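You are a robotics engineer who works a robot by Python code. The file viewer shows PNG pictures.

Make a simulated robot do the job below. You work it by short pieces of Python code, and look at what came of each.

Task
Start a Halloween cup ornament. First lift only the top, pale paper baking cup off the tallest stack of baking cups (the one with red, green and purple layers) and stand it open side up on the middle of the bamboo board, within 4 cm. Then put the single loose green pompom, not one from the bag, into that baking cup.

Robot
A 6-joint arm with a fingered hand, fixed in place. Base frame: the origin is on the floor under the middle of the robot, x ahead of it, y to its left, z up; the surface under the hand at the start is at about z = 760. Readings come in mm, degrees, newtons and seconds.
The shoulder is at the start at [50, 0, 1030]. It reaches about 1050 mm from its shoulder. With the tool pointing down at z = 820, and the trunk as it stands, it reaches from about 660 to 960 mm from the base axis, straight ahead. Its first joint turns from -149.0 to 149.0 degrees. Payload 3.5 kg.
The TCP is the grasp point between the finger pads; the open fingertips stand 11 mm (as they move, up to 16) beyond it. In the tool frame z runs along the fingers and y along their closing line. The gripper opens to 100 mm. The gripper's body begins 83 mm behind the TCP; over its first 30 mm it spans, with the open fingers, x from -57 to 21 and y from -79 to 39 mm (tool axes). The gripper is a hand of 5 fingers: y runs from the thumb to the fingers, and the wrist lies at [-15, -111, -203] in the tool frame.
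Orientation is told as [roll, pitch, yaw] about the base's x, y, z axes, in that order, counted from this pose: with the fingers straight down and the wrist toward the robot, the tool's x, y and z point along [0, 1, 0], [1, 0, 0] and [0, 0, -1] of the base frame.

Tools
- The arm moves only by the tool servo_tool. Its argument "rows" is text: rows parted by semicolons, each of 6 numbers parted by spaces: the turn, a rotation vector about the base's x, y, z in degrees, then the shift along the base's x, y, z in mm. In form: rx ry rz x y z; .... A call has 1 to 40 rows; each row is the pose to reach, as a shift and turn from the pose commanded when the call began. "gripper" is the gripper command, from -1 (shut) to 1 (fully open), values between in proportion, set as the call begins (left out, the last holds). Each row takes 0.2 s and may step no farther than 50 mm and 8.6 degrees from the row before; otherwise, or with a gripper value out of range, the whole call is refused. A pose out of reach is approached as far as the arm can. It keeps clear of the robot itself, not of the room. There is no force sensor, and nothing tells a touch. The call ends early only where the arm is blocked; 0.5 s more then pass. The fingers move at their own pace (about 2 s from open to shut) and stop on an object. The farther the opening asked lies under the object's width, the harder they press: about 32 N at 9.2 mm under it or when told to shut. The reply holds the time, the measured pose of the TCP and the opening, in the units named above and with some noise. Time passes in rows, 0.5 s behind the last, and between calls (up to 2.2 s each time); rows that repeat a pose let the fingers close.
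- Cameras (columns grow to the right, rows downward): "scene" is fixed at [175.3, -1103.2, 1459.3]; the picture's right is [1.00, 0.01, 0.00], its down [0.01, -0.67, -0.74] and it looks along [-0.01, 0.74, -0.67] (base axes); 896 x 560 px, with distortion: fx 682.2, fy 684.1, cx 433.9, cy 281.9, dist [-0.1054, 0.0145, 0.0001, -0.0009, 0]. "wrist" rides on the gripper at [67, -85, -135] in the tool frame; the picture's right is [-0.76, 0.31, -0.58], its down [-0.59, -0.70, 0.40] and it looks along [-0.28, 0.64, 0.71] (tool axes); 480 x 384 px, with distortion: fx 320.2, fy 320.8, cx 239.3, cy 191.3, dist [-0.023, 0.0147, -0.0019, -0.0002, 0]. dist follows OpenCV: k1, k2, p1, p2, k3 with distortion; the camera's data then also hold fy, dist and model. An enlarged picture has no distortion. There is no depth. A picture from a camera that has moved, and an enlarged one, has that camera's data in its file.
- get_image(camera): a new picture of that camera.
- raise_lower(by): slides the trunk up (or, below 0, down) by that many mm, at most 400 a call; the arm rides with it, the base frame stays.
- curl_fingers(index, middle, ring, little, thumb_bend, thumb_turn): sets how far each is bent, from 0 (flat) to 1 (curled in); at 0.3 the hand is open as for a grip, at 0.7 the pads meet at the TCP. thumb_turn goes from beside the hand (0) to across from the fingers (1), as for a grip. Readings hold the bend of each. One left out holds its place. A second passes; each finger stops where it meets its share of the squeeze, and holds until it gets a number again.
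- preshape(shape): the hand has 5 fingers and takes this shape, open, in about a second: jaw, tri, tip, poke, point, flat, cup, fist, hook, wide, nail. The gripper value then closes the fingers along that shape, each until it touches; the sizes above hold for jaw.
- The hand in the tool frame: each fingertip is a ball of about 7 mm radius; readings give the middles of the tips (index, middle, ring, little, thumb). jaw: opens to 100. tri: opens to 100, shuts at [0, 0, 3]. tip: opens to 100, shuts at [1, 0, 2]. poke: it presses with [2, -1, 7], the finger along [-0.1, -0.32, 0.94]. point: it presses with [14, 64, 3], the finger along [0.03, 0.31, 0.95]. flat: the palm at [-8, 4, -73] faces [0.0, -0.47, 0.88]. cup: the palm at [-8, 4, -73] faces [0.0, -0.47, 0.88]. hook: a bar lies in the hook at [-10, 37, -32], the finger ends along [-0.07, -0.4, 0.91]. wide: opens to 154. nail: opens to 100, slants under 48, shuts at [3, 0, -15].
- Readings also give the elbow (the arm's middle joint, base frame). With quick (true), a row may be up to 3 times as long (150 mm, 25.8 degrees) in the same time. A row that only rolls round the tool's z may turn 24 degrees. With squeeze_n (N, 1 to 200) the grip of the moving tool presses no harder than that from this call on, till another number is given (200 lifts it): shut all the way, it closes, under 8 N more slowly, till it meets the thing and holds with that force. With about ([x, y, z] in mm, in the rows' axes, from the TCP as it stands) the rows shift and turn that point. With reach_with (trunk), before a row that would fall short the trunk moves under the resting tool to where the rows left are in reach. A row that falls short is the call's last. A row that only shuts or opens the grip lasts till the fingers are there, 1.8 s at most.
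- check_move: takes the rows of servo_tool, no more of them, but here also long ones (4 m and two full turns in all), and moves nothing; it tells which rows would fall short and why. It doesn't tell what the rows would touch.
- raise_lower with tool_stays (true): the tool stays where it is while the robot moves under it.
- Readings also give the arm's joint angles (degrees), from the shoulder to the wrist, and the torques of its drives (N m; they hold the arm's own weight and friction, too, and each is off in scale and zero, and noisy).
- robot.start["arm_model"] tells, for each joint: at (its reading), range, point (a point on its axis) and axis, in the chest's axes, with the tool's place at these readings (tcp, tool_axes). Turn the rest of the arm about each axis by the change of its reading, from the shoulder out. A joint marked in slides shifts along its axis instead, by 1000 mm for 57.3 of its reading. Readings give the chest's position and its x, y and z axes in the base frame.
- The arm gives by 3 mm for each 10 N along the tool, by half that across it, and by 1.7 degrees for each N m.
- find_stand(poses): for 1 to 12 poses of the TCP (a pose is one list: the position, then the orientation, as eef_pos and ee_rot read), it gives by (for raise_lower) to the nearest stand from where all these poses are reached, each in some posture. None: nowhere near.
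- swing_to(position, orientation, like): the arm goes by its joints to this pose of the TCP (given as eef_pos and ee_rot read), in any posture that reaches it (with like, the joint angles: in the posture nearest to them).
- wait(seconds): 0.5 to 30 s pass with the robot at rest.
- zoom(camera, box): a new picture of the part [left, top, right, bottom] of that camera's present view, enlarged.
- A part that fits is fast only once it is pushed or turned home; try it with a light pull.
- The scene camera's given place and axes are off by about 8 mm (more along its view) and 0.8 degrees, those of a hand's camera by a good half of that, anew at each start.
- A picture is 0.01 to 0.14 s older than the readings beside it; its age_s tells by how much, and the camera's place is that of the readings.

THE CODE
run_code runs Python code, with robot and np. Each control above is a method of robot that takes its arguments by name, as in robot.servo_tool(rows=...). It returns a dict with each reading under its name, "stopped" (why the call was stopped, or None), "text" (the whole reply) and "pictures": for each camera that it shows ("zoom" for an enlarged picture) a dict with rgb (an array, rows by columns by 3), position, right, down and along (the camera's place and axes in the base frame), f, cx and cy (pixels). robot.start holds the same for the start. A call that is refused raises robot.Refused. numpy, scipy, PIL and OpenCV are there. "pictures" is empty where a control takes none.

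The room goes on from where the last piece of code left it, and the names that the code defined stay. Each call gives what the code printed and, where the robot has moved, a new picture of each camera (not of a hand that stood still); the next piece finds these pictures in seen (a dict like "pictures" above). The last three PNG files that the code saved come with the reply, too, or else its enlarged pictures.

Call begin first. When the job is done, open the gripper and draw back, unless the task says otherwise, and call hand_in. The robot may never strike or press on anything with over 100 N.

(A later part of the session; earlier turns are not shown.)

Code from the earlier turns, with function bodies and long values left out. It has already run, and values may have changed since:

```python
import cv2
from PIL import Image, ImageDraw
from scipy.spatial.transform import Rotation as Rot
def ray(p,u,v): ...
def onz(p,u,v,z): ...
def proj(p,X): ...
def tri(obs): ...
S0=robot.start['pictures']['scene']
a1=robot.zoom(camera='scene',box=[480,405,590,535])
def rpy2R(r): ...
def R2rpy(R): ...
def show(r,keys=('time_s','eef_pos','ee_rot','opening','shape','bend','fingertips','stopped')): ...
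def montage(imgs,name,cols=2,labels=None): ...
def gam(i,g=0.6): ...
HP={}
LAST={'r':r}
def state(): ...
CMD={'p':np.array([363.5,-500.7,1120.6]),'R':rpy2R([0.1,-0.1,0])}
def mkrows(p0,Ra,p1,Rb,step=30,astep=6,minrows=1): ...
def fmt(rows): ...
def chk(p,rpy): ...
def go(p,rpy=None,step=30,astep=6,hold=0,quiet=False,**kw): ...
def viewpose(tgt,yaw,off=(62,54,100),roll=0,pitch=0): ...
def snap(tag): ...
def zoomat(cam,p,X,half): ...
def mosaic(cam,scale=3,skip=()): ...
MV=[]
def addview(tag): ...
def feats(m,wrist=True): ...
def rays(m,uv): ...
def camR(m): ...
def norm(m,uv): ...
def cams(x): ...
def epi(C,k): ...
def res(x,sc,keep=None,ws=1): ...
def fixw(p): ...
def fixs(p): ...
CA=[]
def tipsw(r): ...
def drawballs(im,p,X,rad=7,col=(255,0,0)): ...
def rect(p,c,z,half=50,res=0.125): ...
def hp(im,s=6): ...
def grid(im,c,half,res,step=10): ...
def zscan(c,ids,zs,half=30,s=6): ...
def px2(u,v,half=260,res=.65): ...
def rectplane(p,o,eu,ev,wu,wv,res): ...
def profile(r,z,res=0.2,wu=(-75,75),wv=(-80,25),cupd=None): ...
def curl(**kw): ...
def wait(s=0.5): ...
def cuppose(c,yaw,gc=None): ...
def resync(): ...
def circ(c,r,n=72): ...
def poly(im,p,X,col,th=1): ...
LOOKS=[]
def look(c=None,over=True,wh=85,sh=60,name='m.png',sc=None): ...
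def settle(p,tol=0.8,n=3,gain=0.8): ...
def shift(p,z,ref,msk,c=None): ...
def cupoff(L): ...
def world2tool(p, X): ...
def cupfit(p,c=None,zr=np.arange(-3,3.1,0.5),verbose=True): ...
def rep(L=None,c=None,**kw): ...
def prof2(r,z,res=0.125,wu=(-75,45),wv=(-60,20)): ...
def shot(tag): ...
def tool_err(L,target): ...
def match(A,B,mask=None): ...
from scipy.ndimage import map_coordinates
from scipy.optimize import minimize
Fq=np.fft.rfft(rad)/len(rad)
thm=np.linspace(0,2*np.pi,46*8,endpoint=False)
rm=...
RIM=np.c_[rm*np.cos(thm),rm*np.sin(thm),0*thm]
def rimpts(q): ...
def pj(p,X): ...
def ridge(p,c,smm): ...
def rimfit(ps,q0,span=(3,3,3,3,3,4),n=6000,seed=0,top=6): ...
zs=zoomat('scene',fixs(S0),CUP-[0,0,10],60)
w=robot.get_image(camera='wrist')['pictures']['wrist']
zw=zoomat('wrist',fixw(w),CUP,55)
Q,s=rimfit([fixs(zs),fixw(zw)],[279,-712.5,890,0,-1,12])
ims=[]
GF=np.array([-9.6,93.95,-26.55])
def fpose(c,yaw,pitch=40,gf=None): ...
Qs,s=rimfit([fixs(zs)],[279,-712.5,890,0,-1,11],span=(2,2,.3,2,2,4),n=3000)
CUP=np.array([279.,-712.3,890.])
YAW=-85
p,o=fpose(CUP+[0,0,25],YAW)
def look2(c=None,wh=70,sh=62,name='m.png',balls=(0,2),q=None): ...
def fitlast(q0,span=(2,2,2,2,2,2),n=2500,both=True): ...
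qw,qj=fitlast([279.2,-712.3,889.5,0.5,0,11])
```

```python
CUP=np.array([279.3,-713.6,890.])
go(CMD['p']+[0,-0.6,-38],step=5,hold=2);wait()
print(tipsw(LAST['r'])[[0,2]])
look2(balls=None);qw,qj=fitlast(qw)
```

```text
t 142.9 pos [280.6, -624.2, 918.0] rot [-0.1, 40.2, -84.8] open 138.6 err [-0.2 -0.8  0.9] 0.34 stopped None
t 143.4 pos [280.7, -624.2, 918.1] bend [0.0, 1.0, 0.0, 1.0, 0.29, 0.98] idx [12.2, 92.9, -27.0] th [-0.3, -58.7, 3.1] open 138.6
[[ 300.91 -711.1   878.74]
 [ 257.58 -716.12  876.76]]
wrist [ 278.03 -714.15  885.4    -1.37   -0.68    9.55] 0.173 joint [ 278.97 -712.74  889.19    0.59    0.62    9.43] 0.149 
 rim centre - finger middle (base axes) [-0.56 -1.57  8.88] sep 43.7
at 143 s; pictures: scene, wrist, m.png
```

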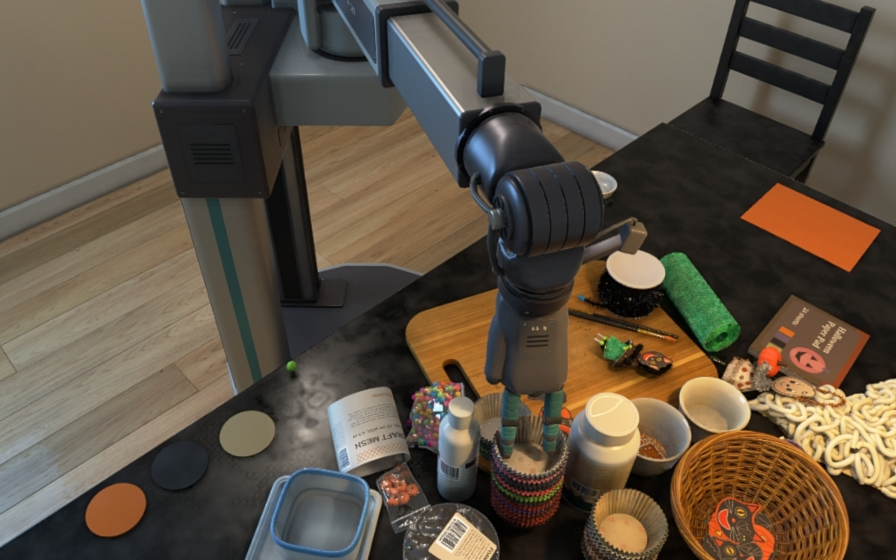

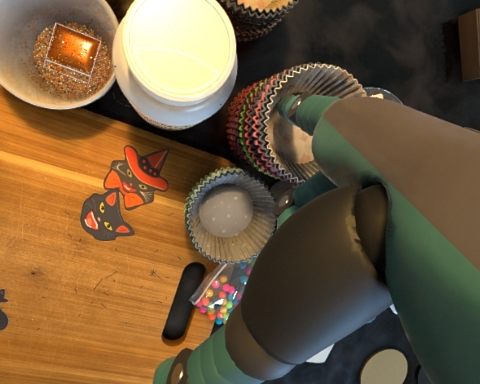

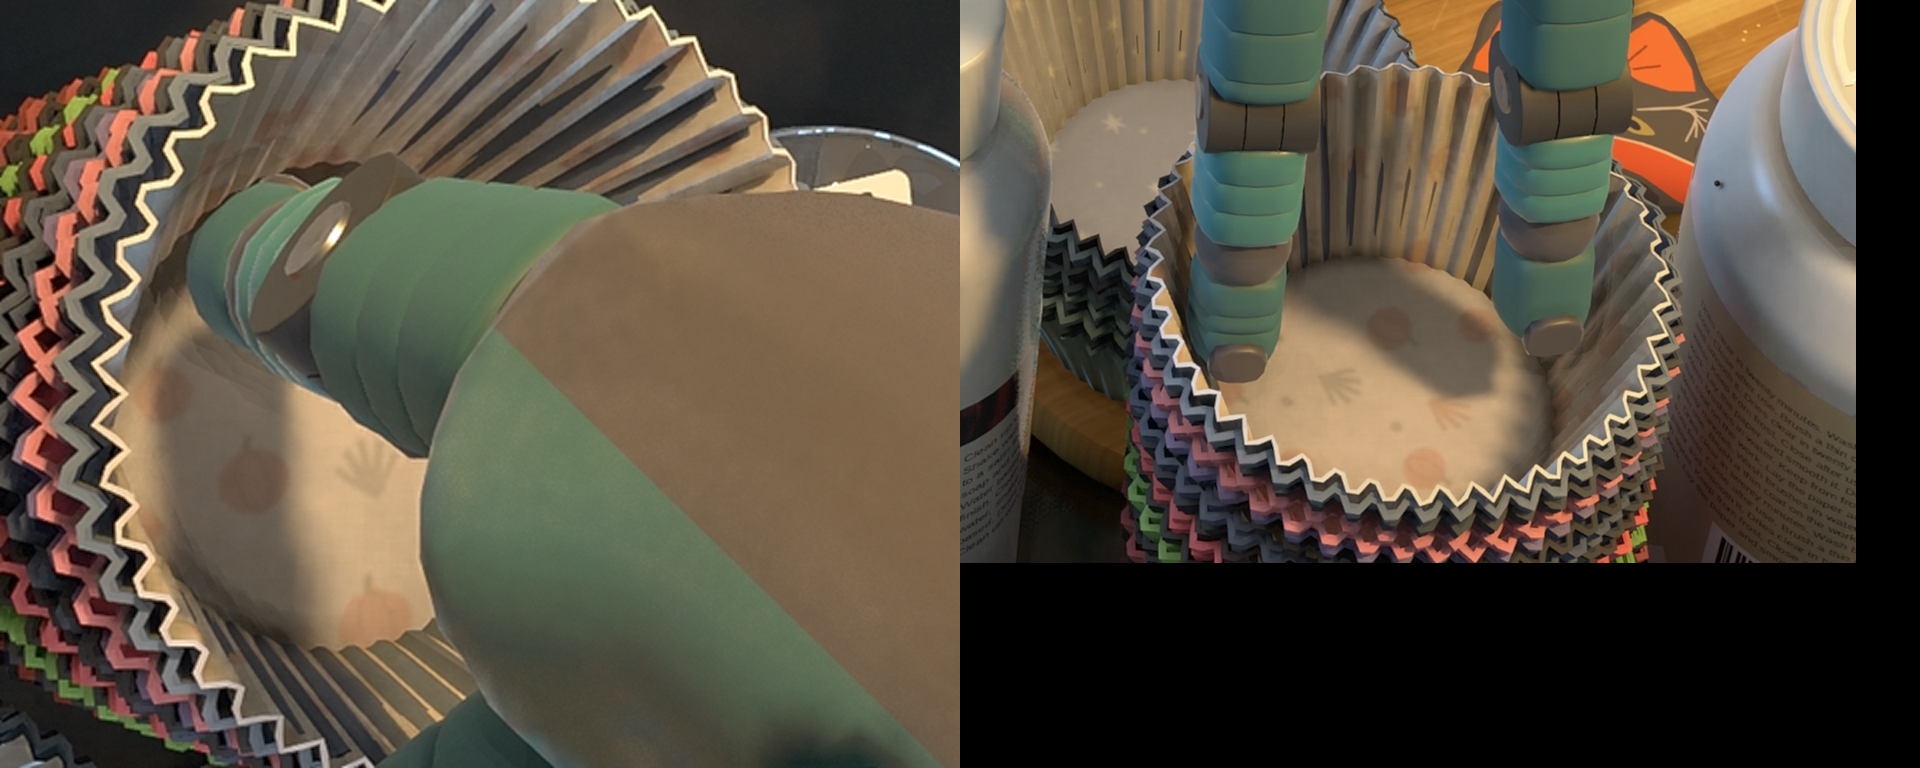

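```python
def fing():
    r=LAST['r'];T=np.array(r['fingertips']);print('  idx',T[0],'ring',T[2],'sep',round(np.linalg.norm(T[0]-T[2]),1),'mid world',tipsw(r)[[0,2]].mean(0),'torques',r['joint torques'])
fing()
go(CMD['p']+[0.7,0,-3.5],step=1.8,hold=1);fing()
go(CMD['p']+[0.0,0,-3],step=1.5,hold=1);fing()
look2(balls=None);qw,qj=fitlast(qj)
```

```text
idx [ 12.2  92.9 -27. ] ring [-31.4  95.  -26.1] sep 43.7 mid world [ 279.24 -713.61  877.75] torques [0.01, 20.7, 0.07, 0.75, 0.06, -0.02, -0.06]
t 144.1 pos [281.2, -624.9, 914.2] rot [-0.1, 40.2, -84.8] open 138.6 err [-0.3 -1.5  0.6] 0.34 stopped None
  idx [ 12.2  92.9 -27. ] ring [-31.4  95.  -26.1] sep 43.7 mid world [ 279.74 -714.31  873.85] torques [0.16, 20.84, 0.11, 0.17, 0.07, 0.08, -0.06]
t 145.2 pos [280.8, -625.0, 911.8] rot [-0.2, 40.1, -84.8] open 146.6 err [-0.7 -1.6  1.2] 0.38 stopped None
  idx [ 11.5  99.4 -35.5] ring [-33.4  98.7 -34.3] sep 44.9 mid world [ 278.92 -723.85  874.72] torques [0.1, 20.54, 0.08, 0.51, 0.04, -0.02, -0.06]
wrist [ 279.98 -717.77  884.2    -1.29    3.85   14.09] 0.082 joint [ 279.21 -716.7   882.32    1.89    2.46   11.5 ] 0.125 
 rim centre - finger middle (base axes) [1.42 5.37 8.79] sep 44.9
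at 145 s; pictures: scene, wrist, m.png
```

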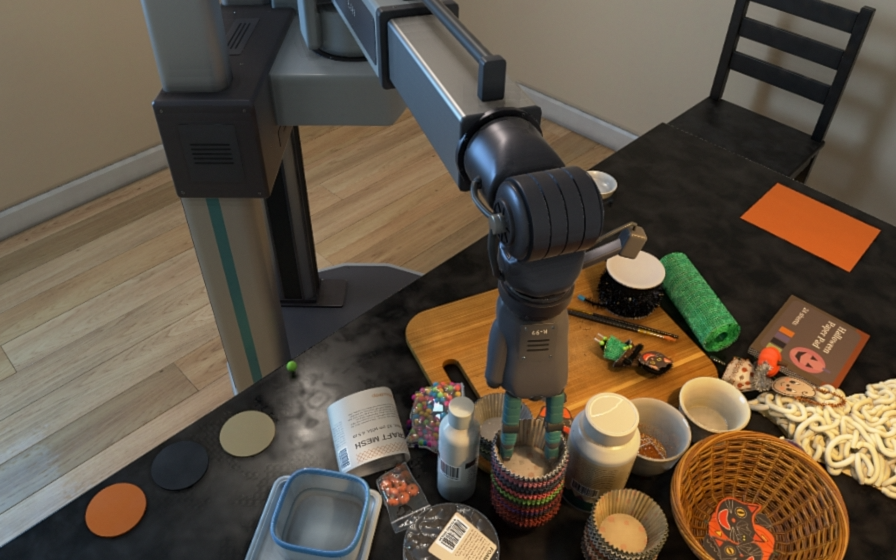

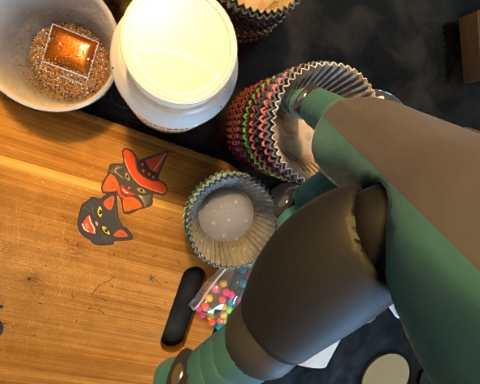

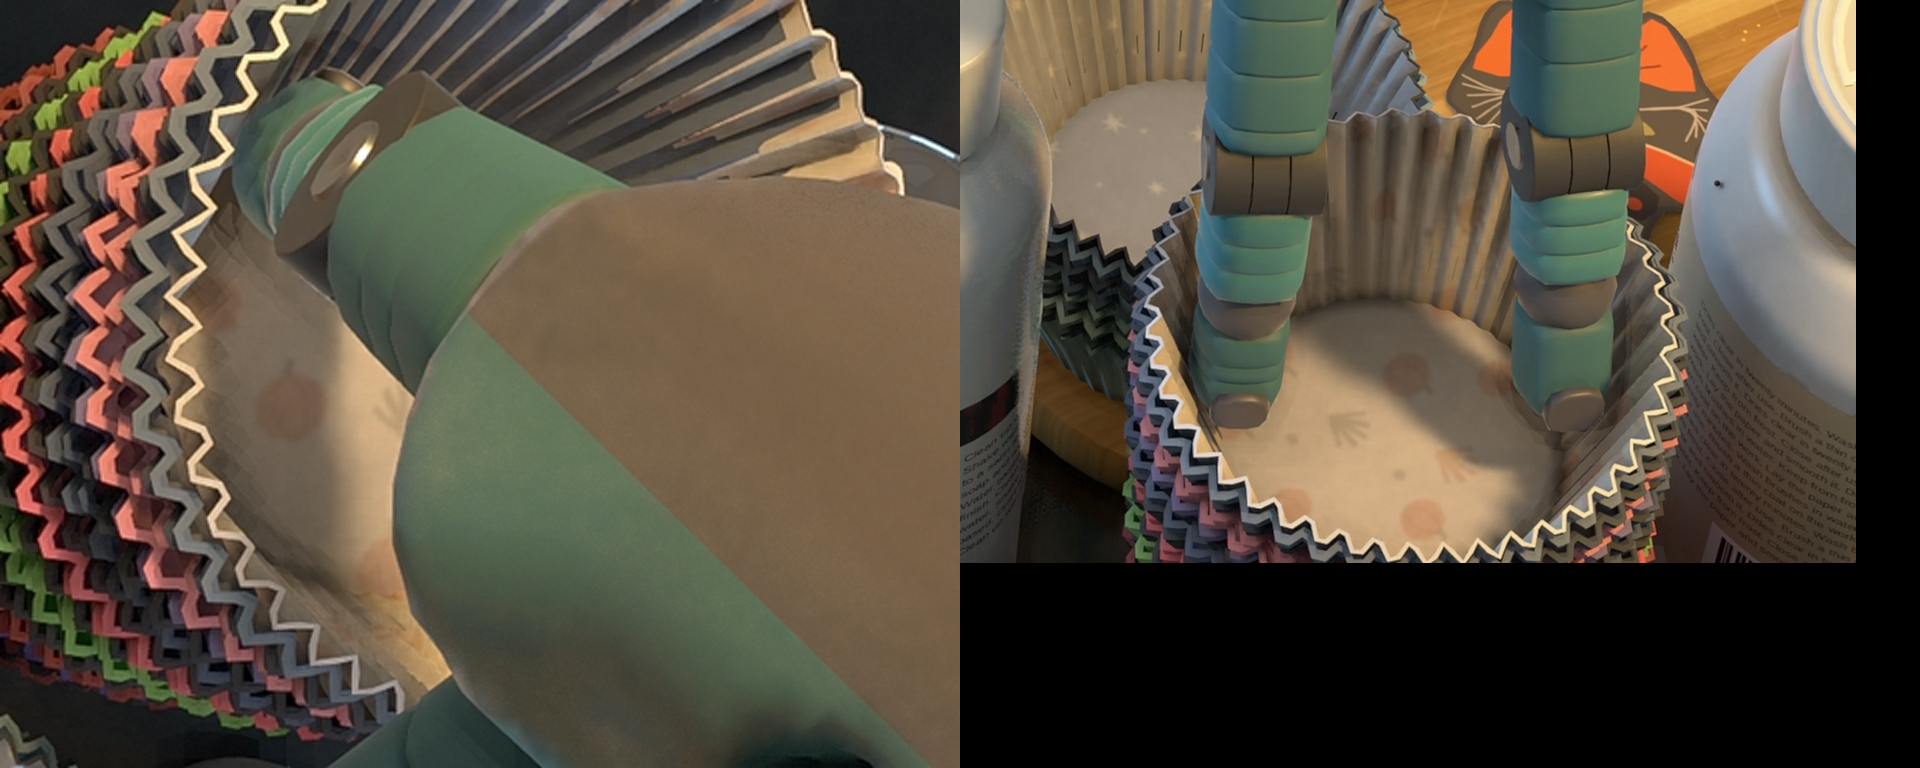

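```python
go(CMD['p']+[0,2.5,5],step=1.5,hold=0);fing()
look2(balls=None,name='m0.png');qw,qj=fitlast([279,-715,889,0,0,11],span=(4,4,4,4,4,3),n=5000)
```

```text
t 149.1 pos [281.0, -622.2, 916.3] rot [-0.1, 40.2, -84.8] open 140.7 err [-0.5 -1.3  0.7] 0.34 stopped None
  idx [ 15.6  93.5 -28.4] ring [-29.8  93.8 -28.6] sep 45.4 mid world [ 282.13 -712.4   877.63] torques [0.14, 20.27, -0.1, 0.64, 0.1, -0.06, -0.08]
wrist [ 284.68 -714.26  886.97   -1.62    1.8    13.54] 0.147 joint [ 284.84 -713.95  887.9    -1.05    2.21   13.46] 0.111 
 rim centre - finger middle (base axes) [ 1.34 -1.69  8.54] sep 45.4
at 149 s; pictures: scene, wrist, m0.png
```

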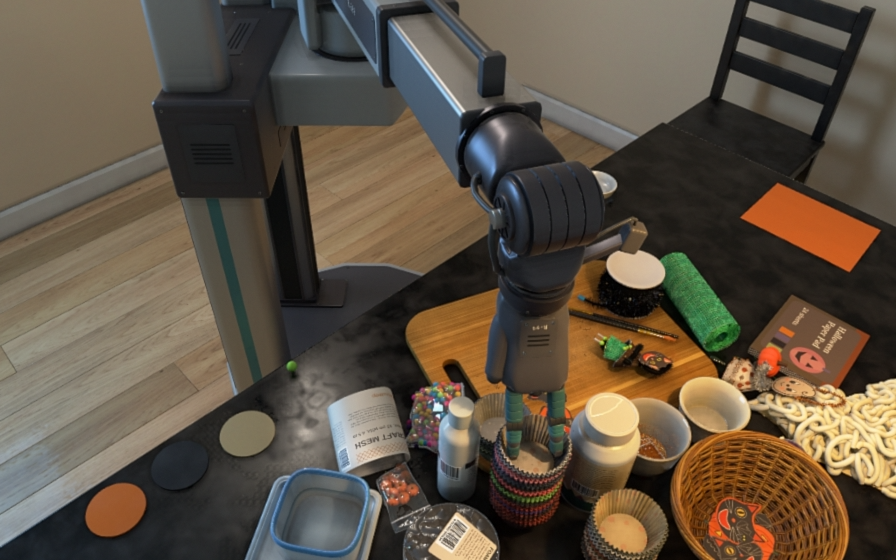

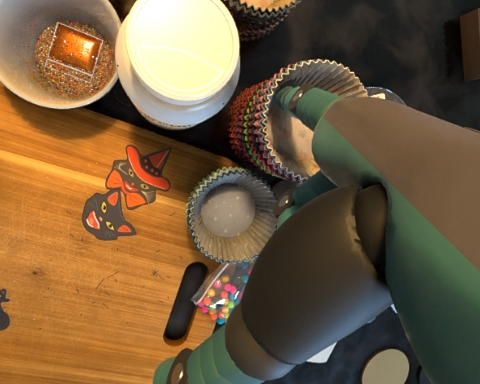

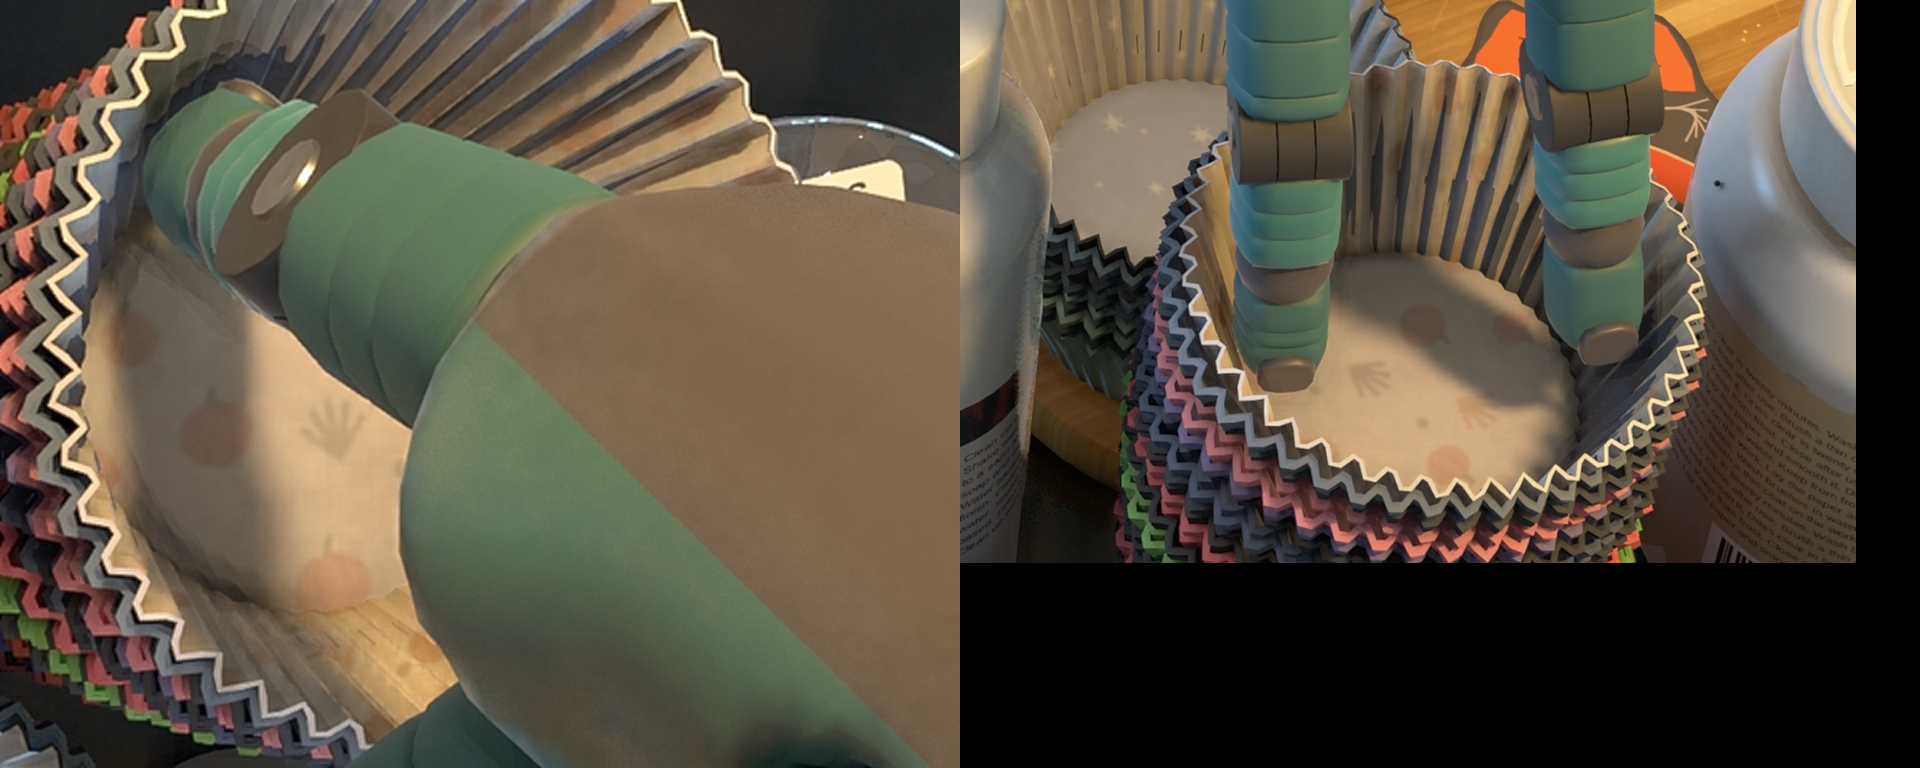

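```python
go(CMD['p']+[-2,0,6],step=2,hold=0);fing()
look2(balls=None,name='m0.png');qw,qj=fitlast([282,-714,891,0,0,13],span=(4,4,5,4,4,3),n=5000)
```

```text
t 150.5 pos [279.0, -622.6, 923.9] rot [-0.1, 40.2, -84.8] open 138.7 err [-0.5 -1.7  2.3] 0.34 stopped None
  idx [ 11.4  92.7 -26.9] ring [-31.   92.8 -27.8] sep 42.4 mid world [ 277.31 -711.63  884.94] torques [-0.1, 20.86, -0.09, 0.88, 0.05, -0.07, -0.04]
wrist [ 279.52 -713.24  887.86   -0.15   -0.16   13.08] 0.189 joint [ 279.69 -712.72  889.54   -0.24    1.21   12.82] 0.177 
 rim centre - finger middle (base axes) [ 1.54 -3.19  3.63] sep 42.4
at 150 s; pictures: scene, wrist, m0.png
```

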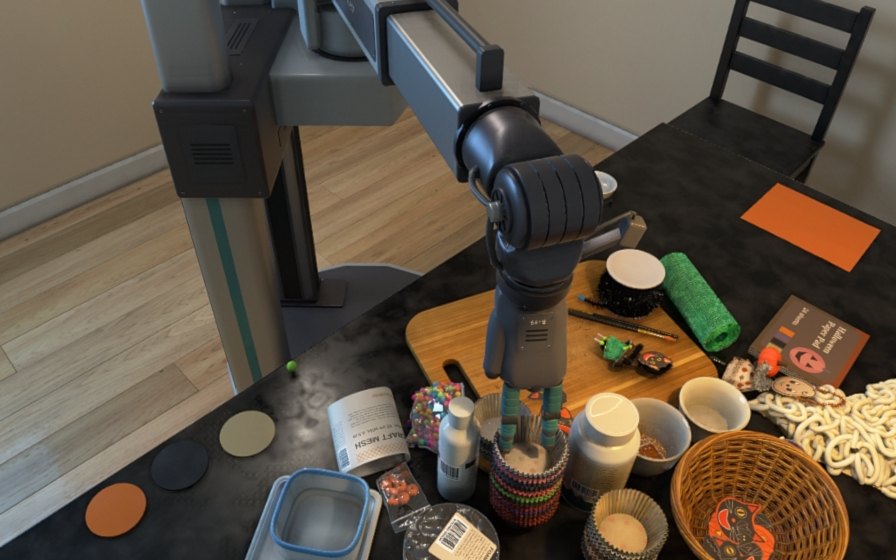

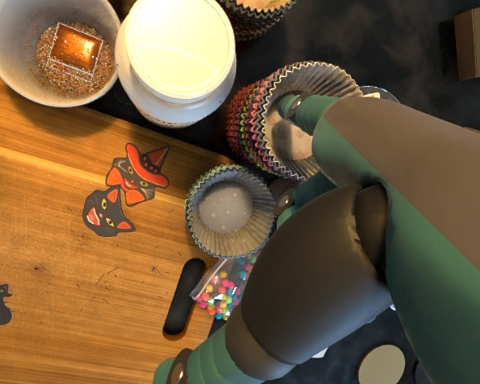

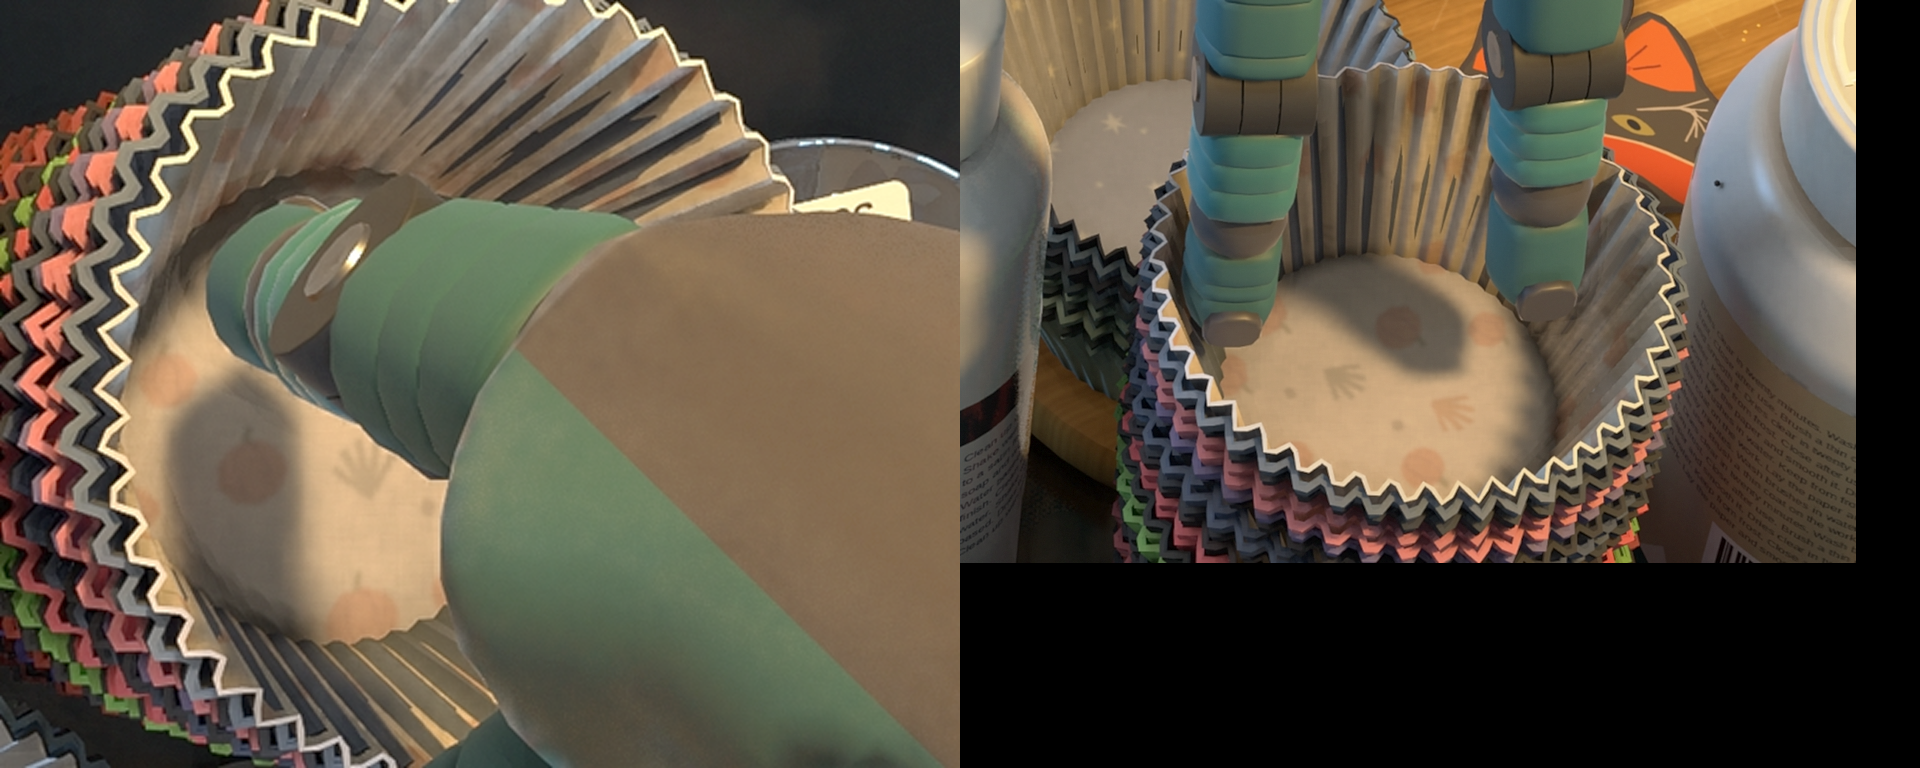

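```python
go(CMD['p']+[1,0,25],step=6)
go(CMD['p']+[0,30,80],step=25)
c00=np.array([283.1,-714.2])
n=800;yy,xx=np.mgrid[:n,:n];rr=np.hypot(xx-n/2+.5,yy-n/2+.5)*0.125;aa=np.degrees(np.arctan2(-(yy-n/2),xx-n/2))
msk=(rr>36.8)&(rr<38.8)&(aa>40)&(aa<170)
sc={}
for z in np.arange(880,893,0.5):
    H=np.array([hp(rect(CA[i],c00,z),5) for i in (0,1,2,3,5,6,7)]);sc[float(z)]=round(float((H.mean(0)[msk]**2).mean()),2)
print(sc)
ims=[]
for z in (890,888.5,887,885.5):
    im=np.mean([rect(CA[i],c00,z,50,0.08) for i in (0,1,2,3,5,6,7)],0).astype(np.uint8)
    ims.append(gam(grid(im,c00,50,0.08,2)[60:400,200:1100]))
montage(ims,'m.png',2,(890,888.5,887,885.5))
im=cv2.resize(gam(MV[7]['m']['rgb'][560:980,130:480],0.6),None,fx=3,fy=3,interpolation=cv2.INTER_CUBIC);Image.fromarray(im).save('m2.png')
```

```text
t 151.9 pos [279.8, -620.4, 949.5] rot [-0.1, 40.2, -84.8] open 138.7 err [-0.7  0.5  2.9] 0.34 stopped None
t 153.1 pos [280.2, -591.2, 1028.1] rot [0.0, 40.0, -84.9] open 138.7 err [-0.3 -0.3  1.5] 0.1 stopped None
{880.0: 0.25, 880.5: 0.21, 881.0: 0.18, 881.5: 0.16, 882.0: 0.15, 882.5: 0.13, 883.0: 0.12, 883.5: 0.12, 884.0: 0.11, 884.5: 0.11, 885.0: 0.11, 885.5: 0.12, 886.0: 0.15, 886.5: 0.19, 887.0: 0.2, 887.5: 0.19, 888.0: 0.17, 888.5: 0.14, 889.0: 0.11, 889.5: 0.1, 890.0: 0.09, 890.5: 0.1, 891.0: 0.1, 891.5: 0.09, 892.0: 0.09, 892.5: 0.1}
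at 153 s; pictures: scene, wrist, m.png, m2.png
```

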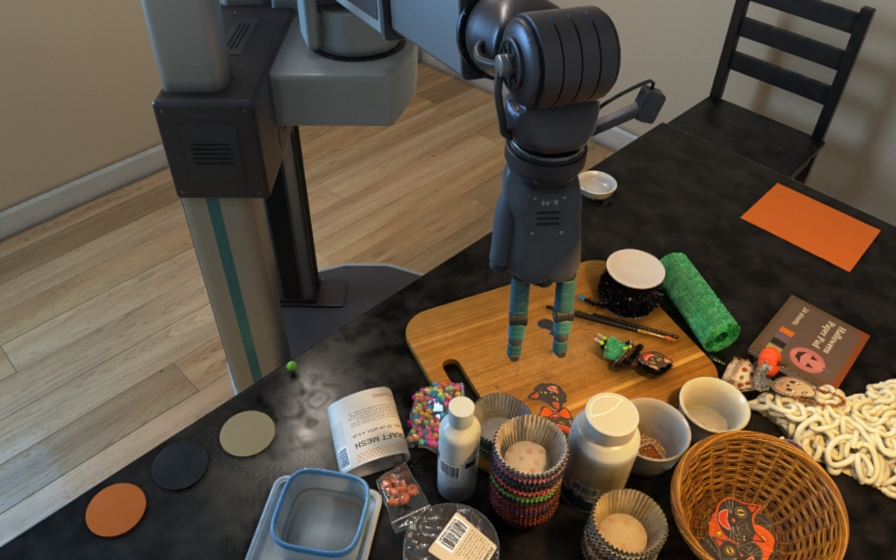

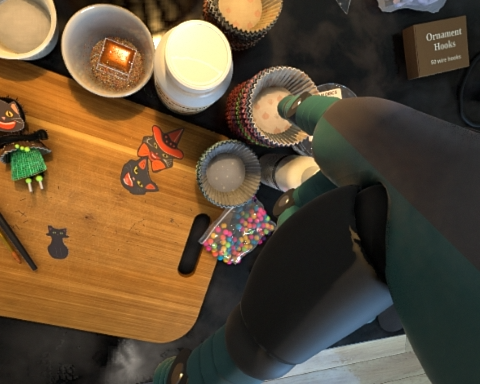

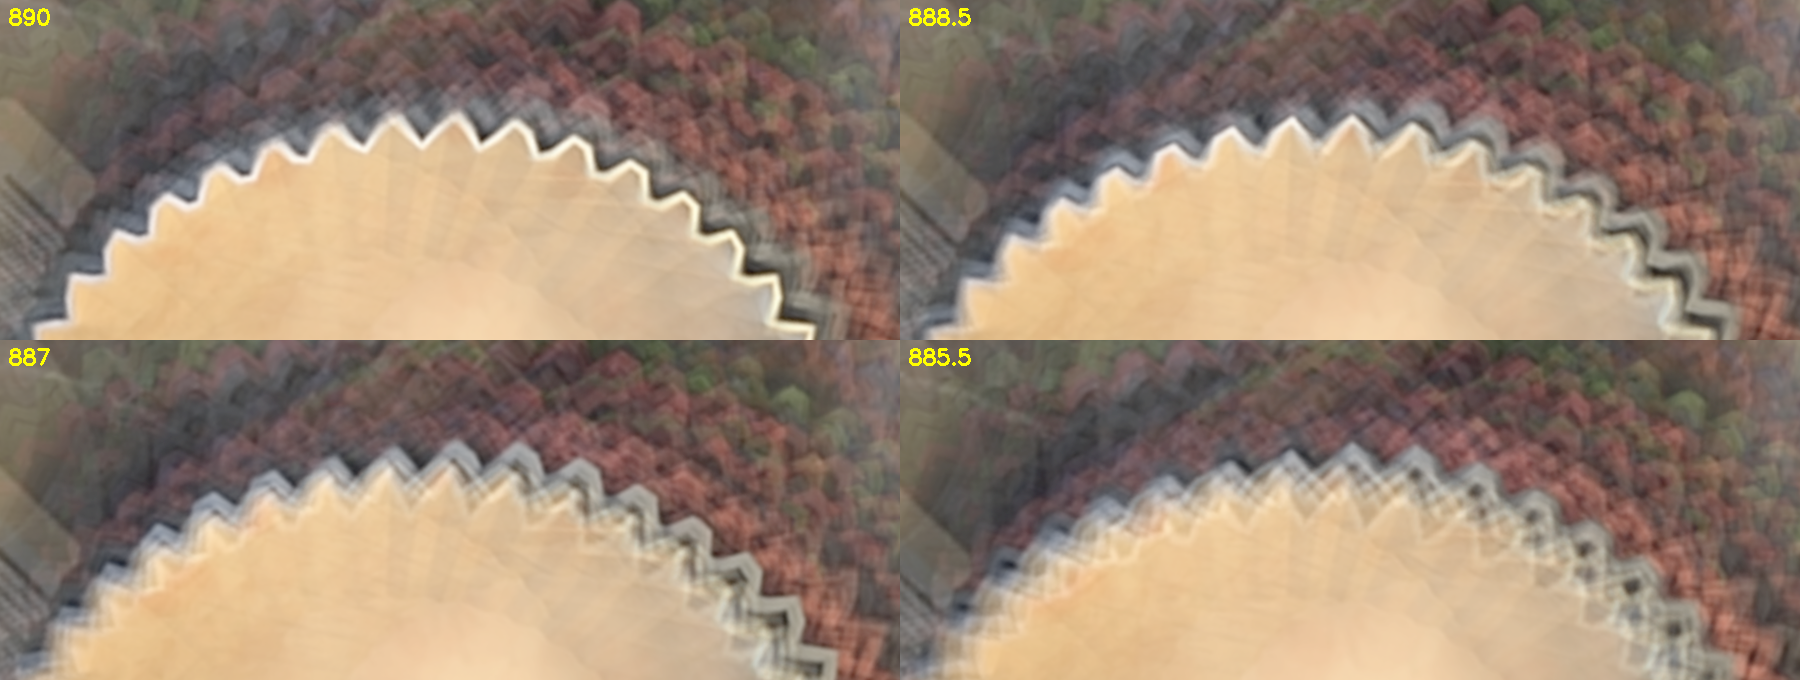

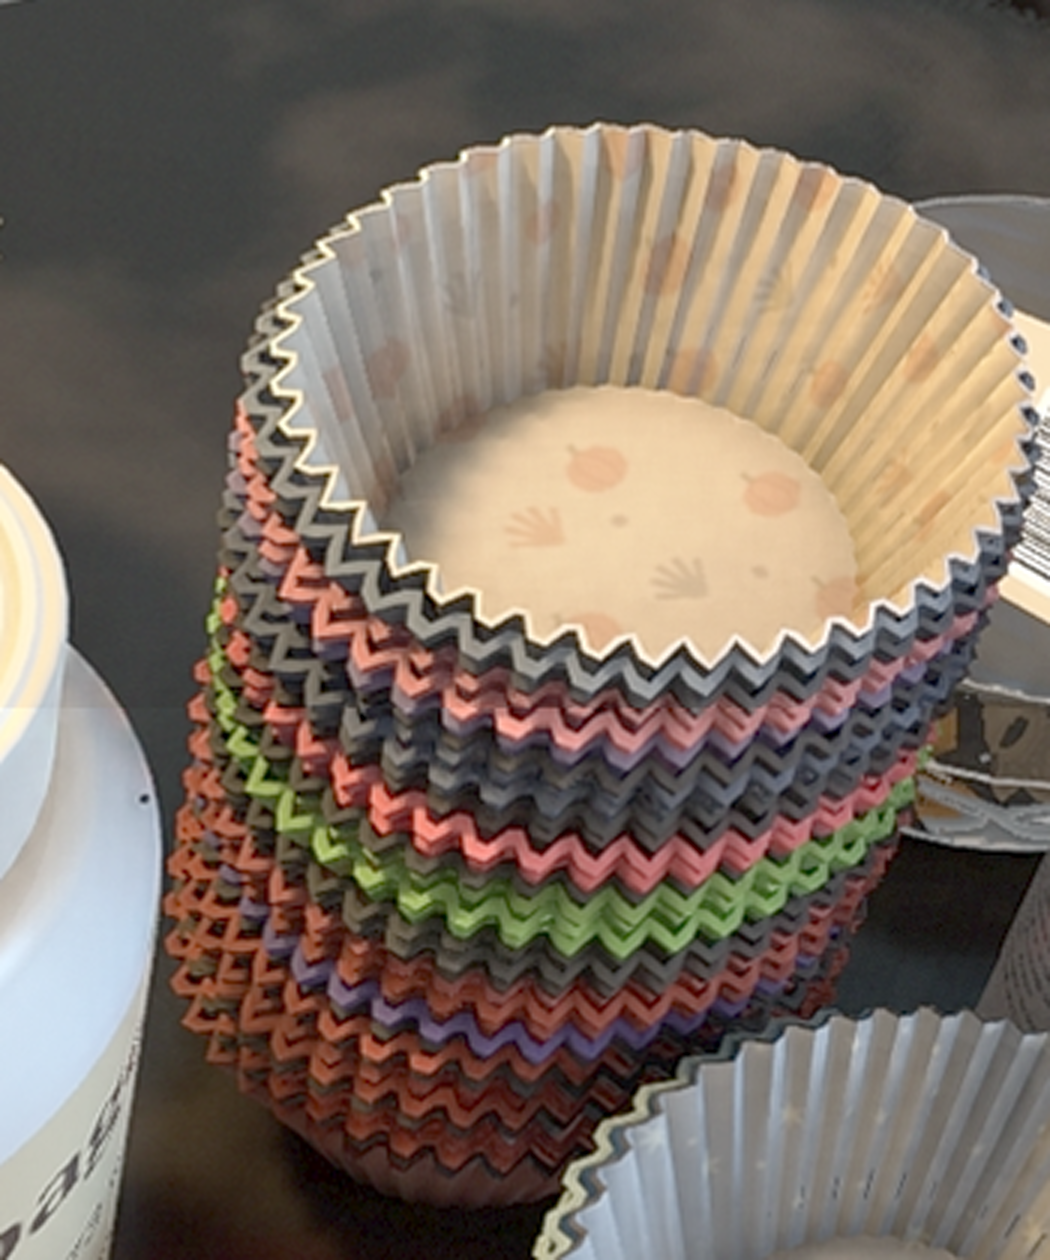

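```python
go([330,-560,1080],[-35,0,-15],hold=1)
r=robot.preshape(shape='tip');LAST['r']=r;wait(2)
ims=[];lab=[]
def grip(g,n=1,**kw):
    r=robot.servo_tool(rows=';'.join(['0 0 0 0 0 0']*n),gripper=g,**kw);LAST['r']=r
    print('t',r['time_s'],'open',r['opening'],'bend',r['bend'],'idx',r['fingertips'][0],'th',r['fingertips'][4],r['stopped']);return r
def shot2(tag):
    r=wait(.5);pm,Rm=state()
    z=zoomat('scene',fixs(S0),pm+Rm@[0,0,-12],62)
    w=robot.get_image(camera='wrist')['pictures']['wrist'];zw=robot.zoom(camera='wrist',box=[180,210,290,298])['pictures']['zoom']
    HP[tag]=(r,z,zw);ims.append(prof2(r,z,res=0.1,wu=(-45,40),wv=(-42,15)));lab.append(tag);ims.append(cv2.resize(gam(zw['rgb']),None,fx=1.48,fy=1.48));lab.append('')
grip(-0.72,3);shot2('o14')
grip(-1,5,squeeze_n=3);shot2('shut')
montage(ims,'m.png',2,lab)
```

```text
t 156.9 pos [330.3, -560.6, 1082.0] rot [-35.2, 0.2, -15.3] open 138.6 err [ 0.3 -0.6  2. ] 0.41 stopped None
t 159.8 pos [330.3, -560.5, 1081.9] bend [0.31, 0.91, 0.94, 0.96, 0.28, 0.98] idx [0.2, 54.8, 0.4] th [-0.3, -58.7, 3.1] open 99.4
t 163.7 open 15.9 bend [0.64, 0.91, 0.94, 0.96, 0.64, 1.0] idx [0.5, 15.4, 3.7] th [-0.3, -14.6, 3.6] None
t 164.2 pos [330.3, -560.5, 1081.9] bend [0.63, 0.91, 0.94, 0.96, 0.64, 1.0] idx [0.5, 15.4, 3.7] th [-0.3, -14.6, 3.6] open 14.4
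t 166.5 open 3.9 bend [0.7, 0.91, 0.94, 0.96, 0.71, 1.0] idx [2.0, 7.8, 2.2] th [-0.2, -7.6, 3.7] None
t 167.0 pos [330.3, -560.4, 1081.9] bend [0.72, 0.91, 0.94, 0.96, 0.7, 1.0] idx [2.7, 4.8, 1.3] th [-0.2, -7.6, 3.7] open 4.0
at 167 s; pictures: scene, wrist, m.png
```

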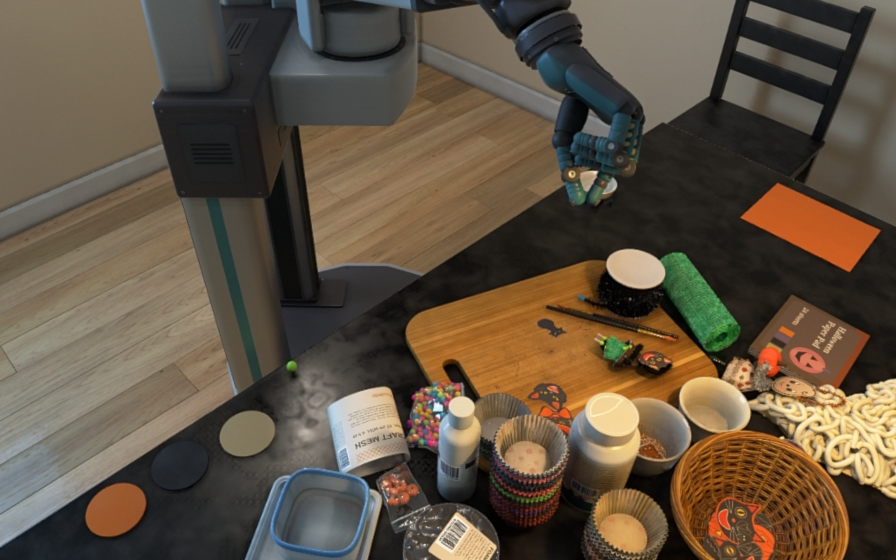

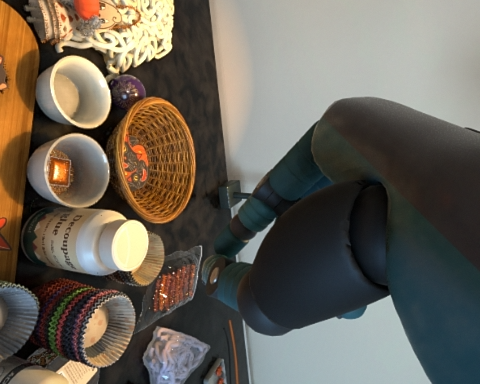

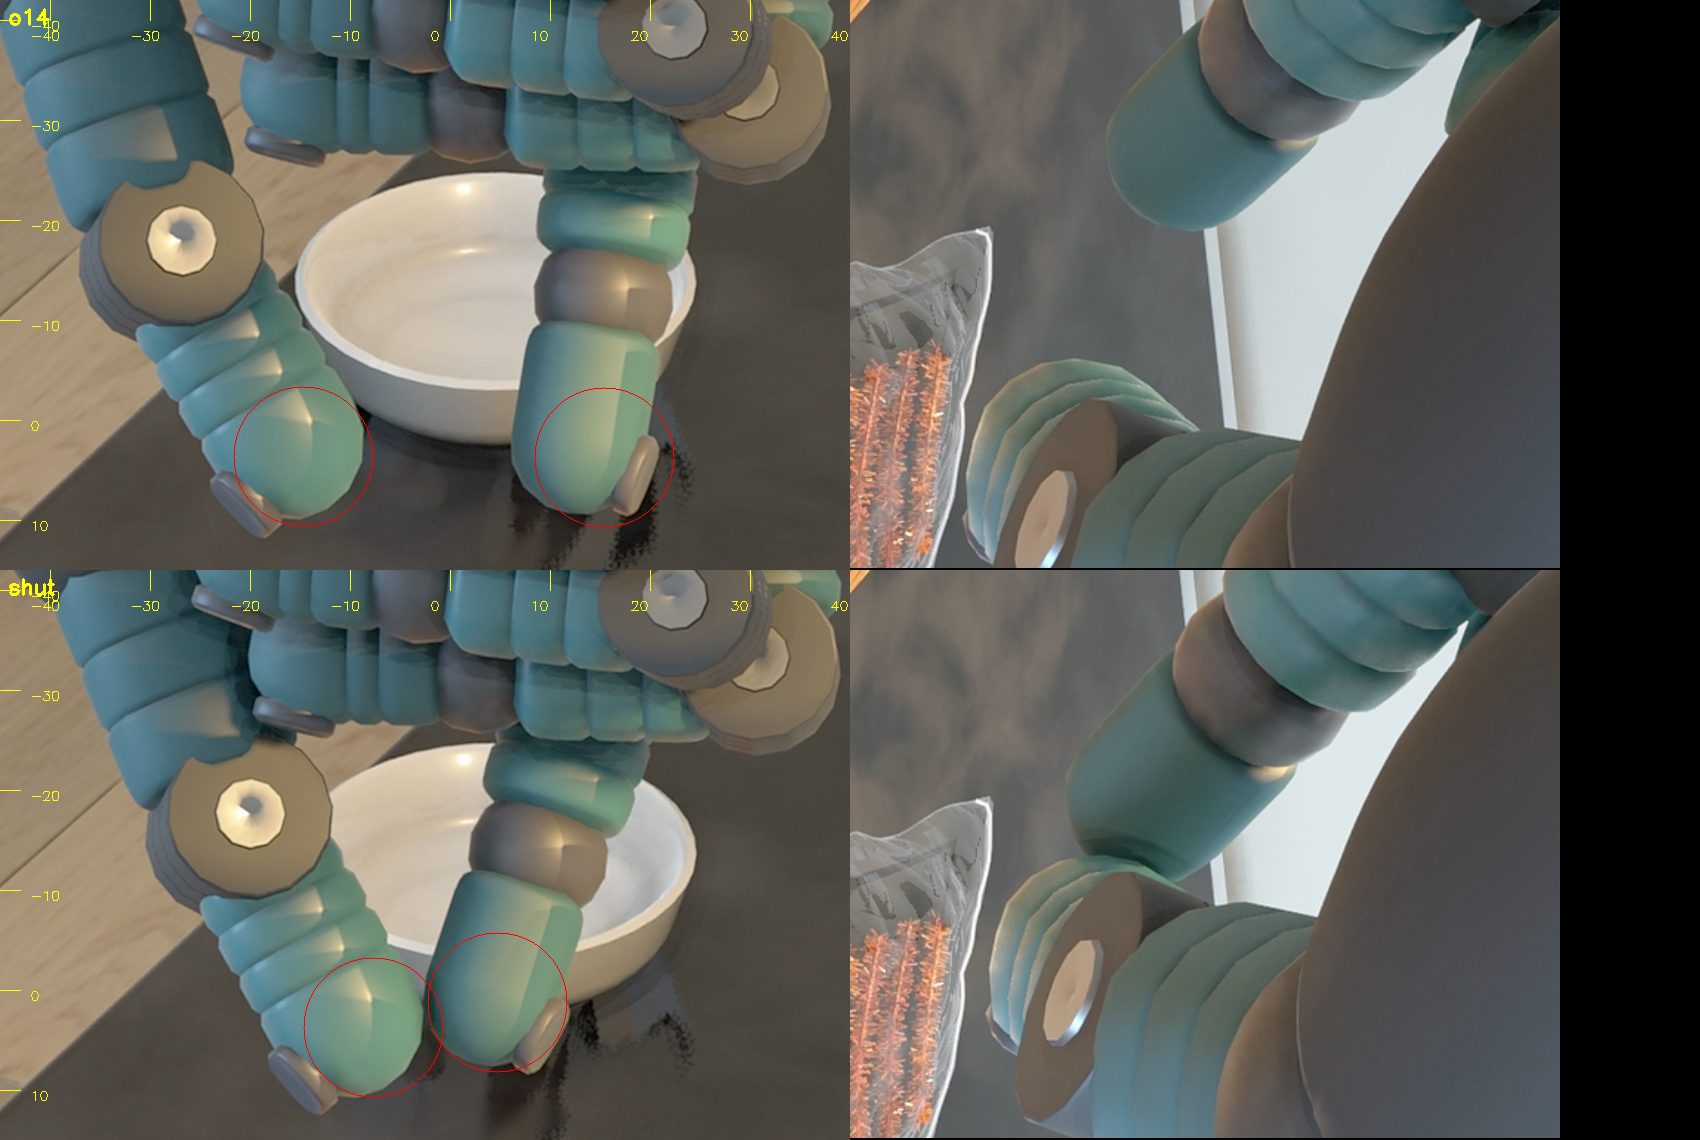

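```python
grip(-0.6,3);grip(-0.78,3);wait()
PSI=-70;PIT=-8
Rp=rpy2R([0,PIT,PSI]);OUT=-np.array([np.cos(np.radians(PSI)),np.sin(np.radians(PSI)),0]);TAN=Rp[:,0];UP=np.array([0,0,1.])
CUP=np.array([279.6,-713.2,889.7])
def idxpose(r_,h,c=None):
    c=CUP if c is None else c
    return c+OUT*r_+UP*h-Rp@np.array(LAST['r']['fingertips'][0])
p=idxpose(22,120);print(chk(p,[0,PIT,PSI]));print(chk(idxpose(27,-6),[0,PIT,PSI]))
go(p,[0,PIT,PSI])
go(idxpose(22,20),step=15,hold=2);wait()
def look3(c=None,wh=85,sh=66,name='m.png',q=None,balls=None,fine=True):
    c=CUP if c is None else np.array(c,float)
    w=robot.get_image(camera='wrist')['pictures']['wrist']
    zw=zoomat('wrist',fixw(w),c,wh);zs=zoomat('scene',fixs(S0),c+[0,0,0],sh)
    zf=robot.zoom(camera='wrist',box=[150,190,290,302])['pictures']['zoom']
    LOOKS.append((LAST['r'],zw,zs,zf))
    a_=cv2.resize(gam(zw['rgb'],.75),None,fx=1.466,fy=1.466,interpolation=cv2.INTER_CUBIC);b_=cv2.resize(gam(zf['rgb'],.7),None,fx=1.466,fy=1.466,interpolation=cv2.INTER_CUBIC)
    c_=gam(zs['rgb'],.75)[:,110:810]
    h=min(a_.shape[0],b_.shape[0],c_.shape[0])
    Image.fromarray(np.hstack([a_[:h],b_[:h],c_[:h]])).save(name)
def fit3(q0,span=(2.5,2.5,2.5,2,2,2),n=3000):
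    L=LOOKS[-1];pw=fixw(L[1])
    q,s=rimfit([pw],q0,span,n,top=4)
    T=np.array(L[0]['fingertips']);ct=world2tool(pw,q[:3]);R=CMD['R'];B=np.array([OUT,TAN,UP])
    print('rim',q,s,'| index (out,tan,up) from rim centre',B@R@(T[0]-ct),'thumb',B@R@(T[4]-ct))
    return q
look3();Q=fit3(np.r_[CUP,0,0,13])
```

```text
t 168.4 open 19.0 bend [0.61, 0.91, 0.94, 0.96, 0.62, 1.0] idx [-0.1, 16.8, 3.3] th [-1.4, -18.2, 3.5] None
t 169.9 open 10.4 bend [0.65, 0.91, 0.94, 0.96, 0.66, 1.0] idx [1.0, 12.8, 3.5] th [0.2, -13.5, 3.2] None
t 170.4 pos [330.3, -560.5, 1081.9] bend [0.65, 0.91, 0.94, 0.96, 0.66, 1.0] idx [1.0, 12.8, 3.5] th [0.2, -13.5, 3.2] open 10.5
every row is in reach
fingertips at the last pose, as now bent (base frame): [[272.0, -694.0, 1012.0], [252.0, -669.0, 1043.0], [236.0, -669.0, 1052.0], [228.0, -671.0, 1060.0], [262.0, -669.0, 1008.0]]
every row is in reach
fingertips at the last pose, as now bent (base frame): [[270.0, -689.0, 886.0], [251.0, -665.0, 917.0], [234.0, -664.0, 926.0], [226.0, -667.0, 934.0], [260.0, -664.0, 882.0]]
t 173.1 pos [266.6, -682.4, 1012.0] rot [-0.1, -8.0, -70.1] open 10.5 err [-0.  -1.9  0.6] 0.15 stopped None
t 175.0 pos [267.4, -680.1, 912.6] rot [-0.2, -7.9, -70.2] open 10.5 err [0.8 0.4 1.2] 0.32 stopped None
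t 175.5 pos [267.3, -680.1, 912.8] bend [0.65, 0.91, 0.94, 0.96, 0.66, 1.0] idx [1.0, 12.8, 3.5] th [0.2, -13.5, 3.2] open 10.5
rim [ 278.46 -714.98  887.27    0.76   -0.76   12.74] 0.22 | index (out,tan,up) from rim centre [23.08 -0.02 24.7 ] thumb [49.16 -0.82 21.33]
at 176 s; pictures: scene, wrist
```

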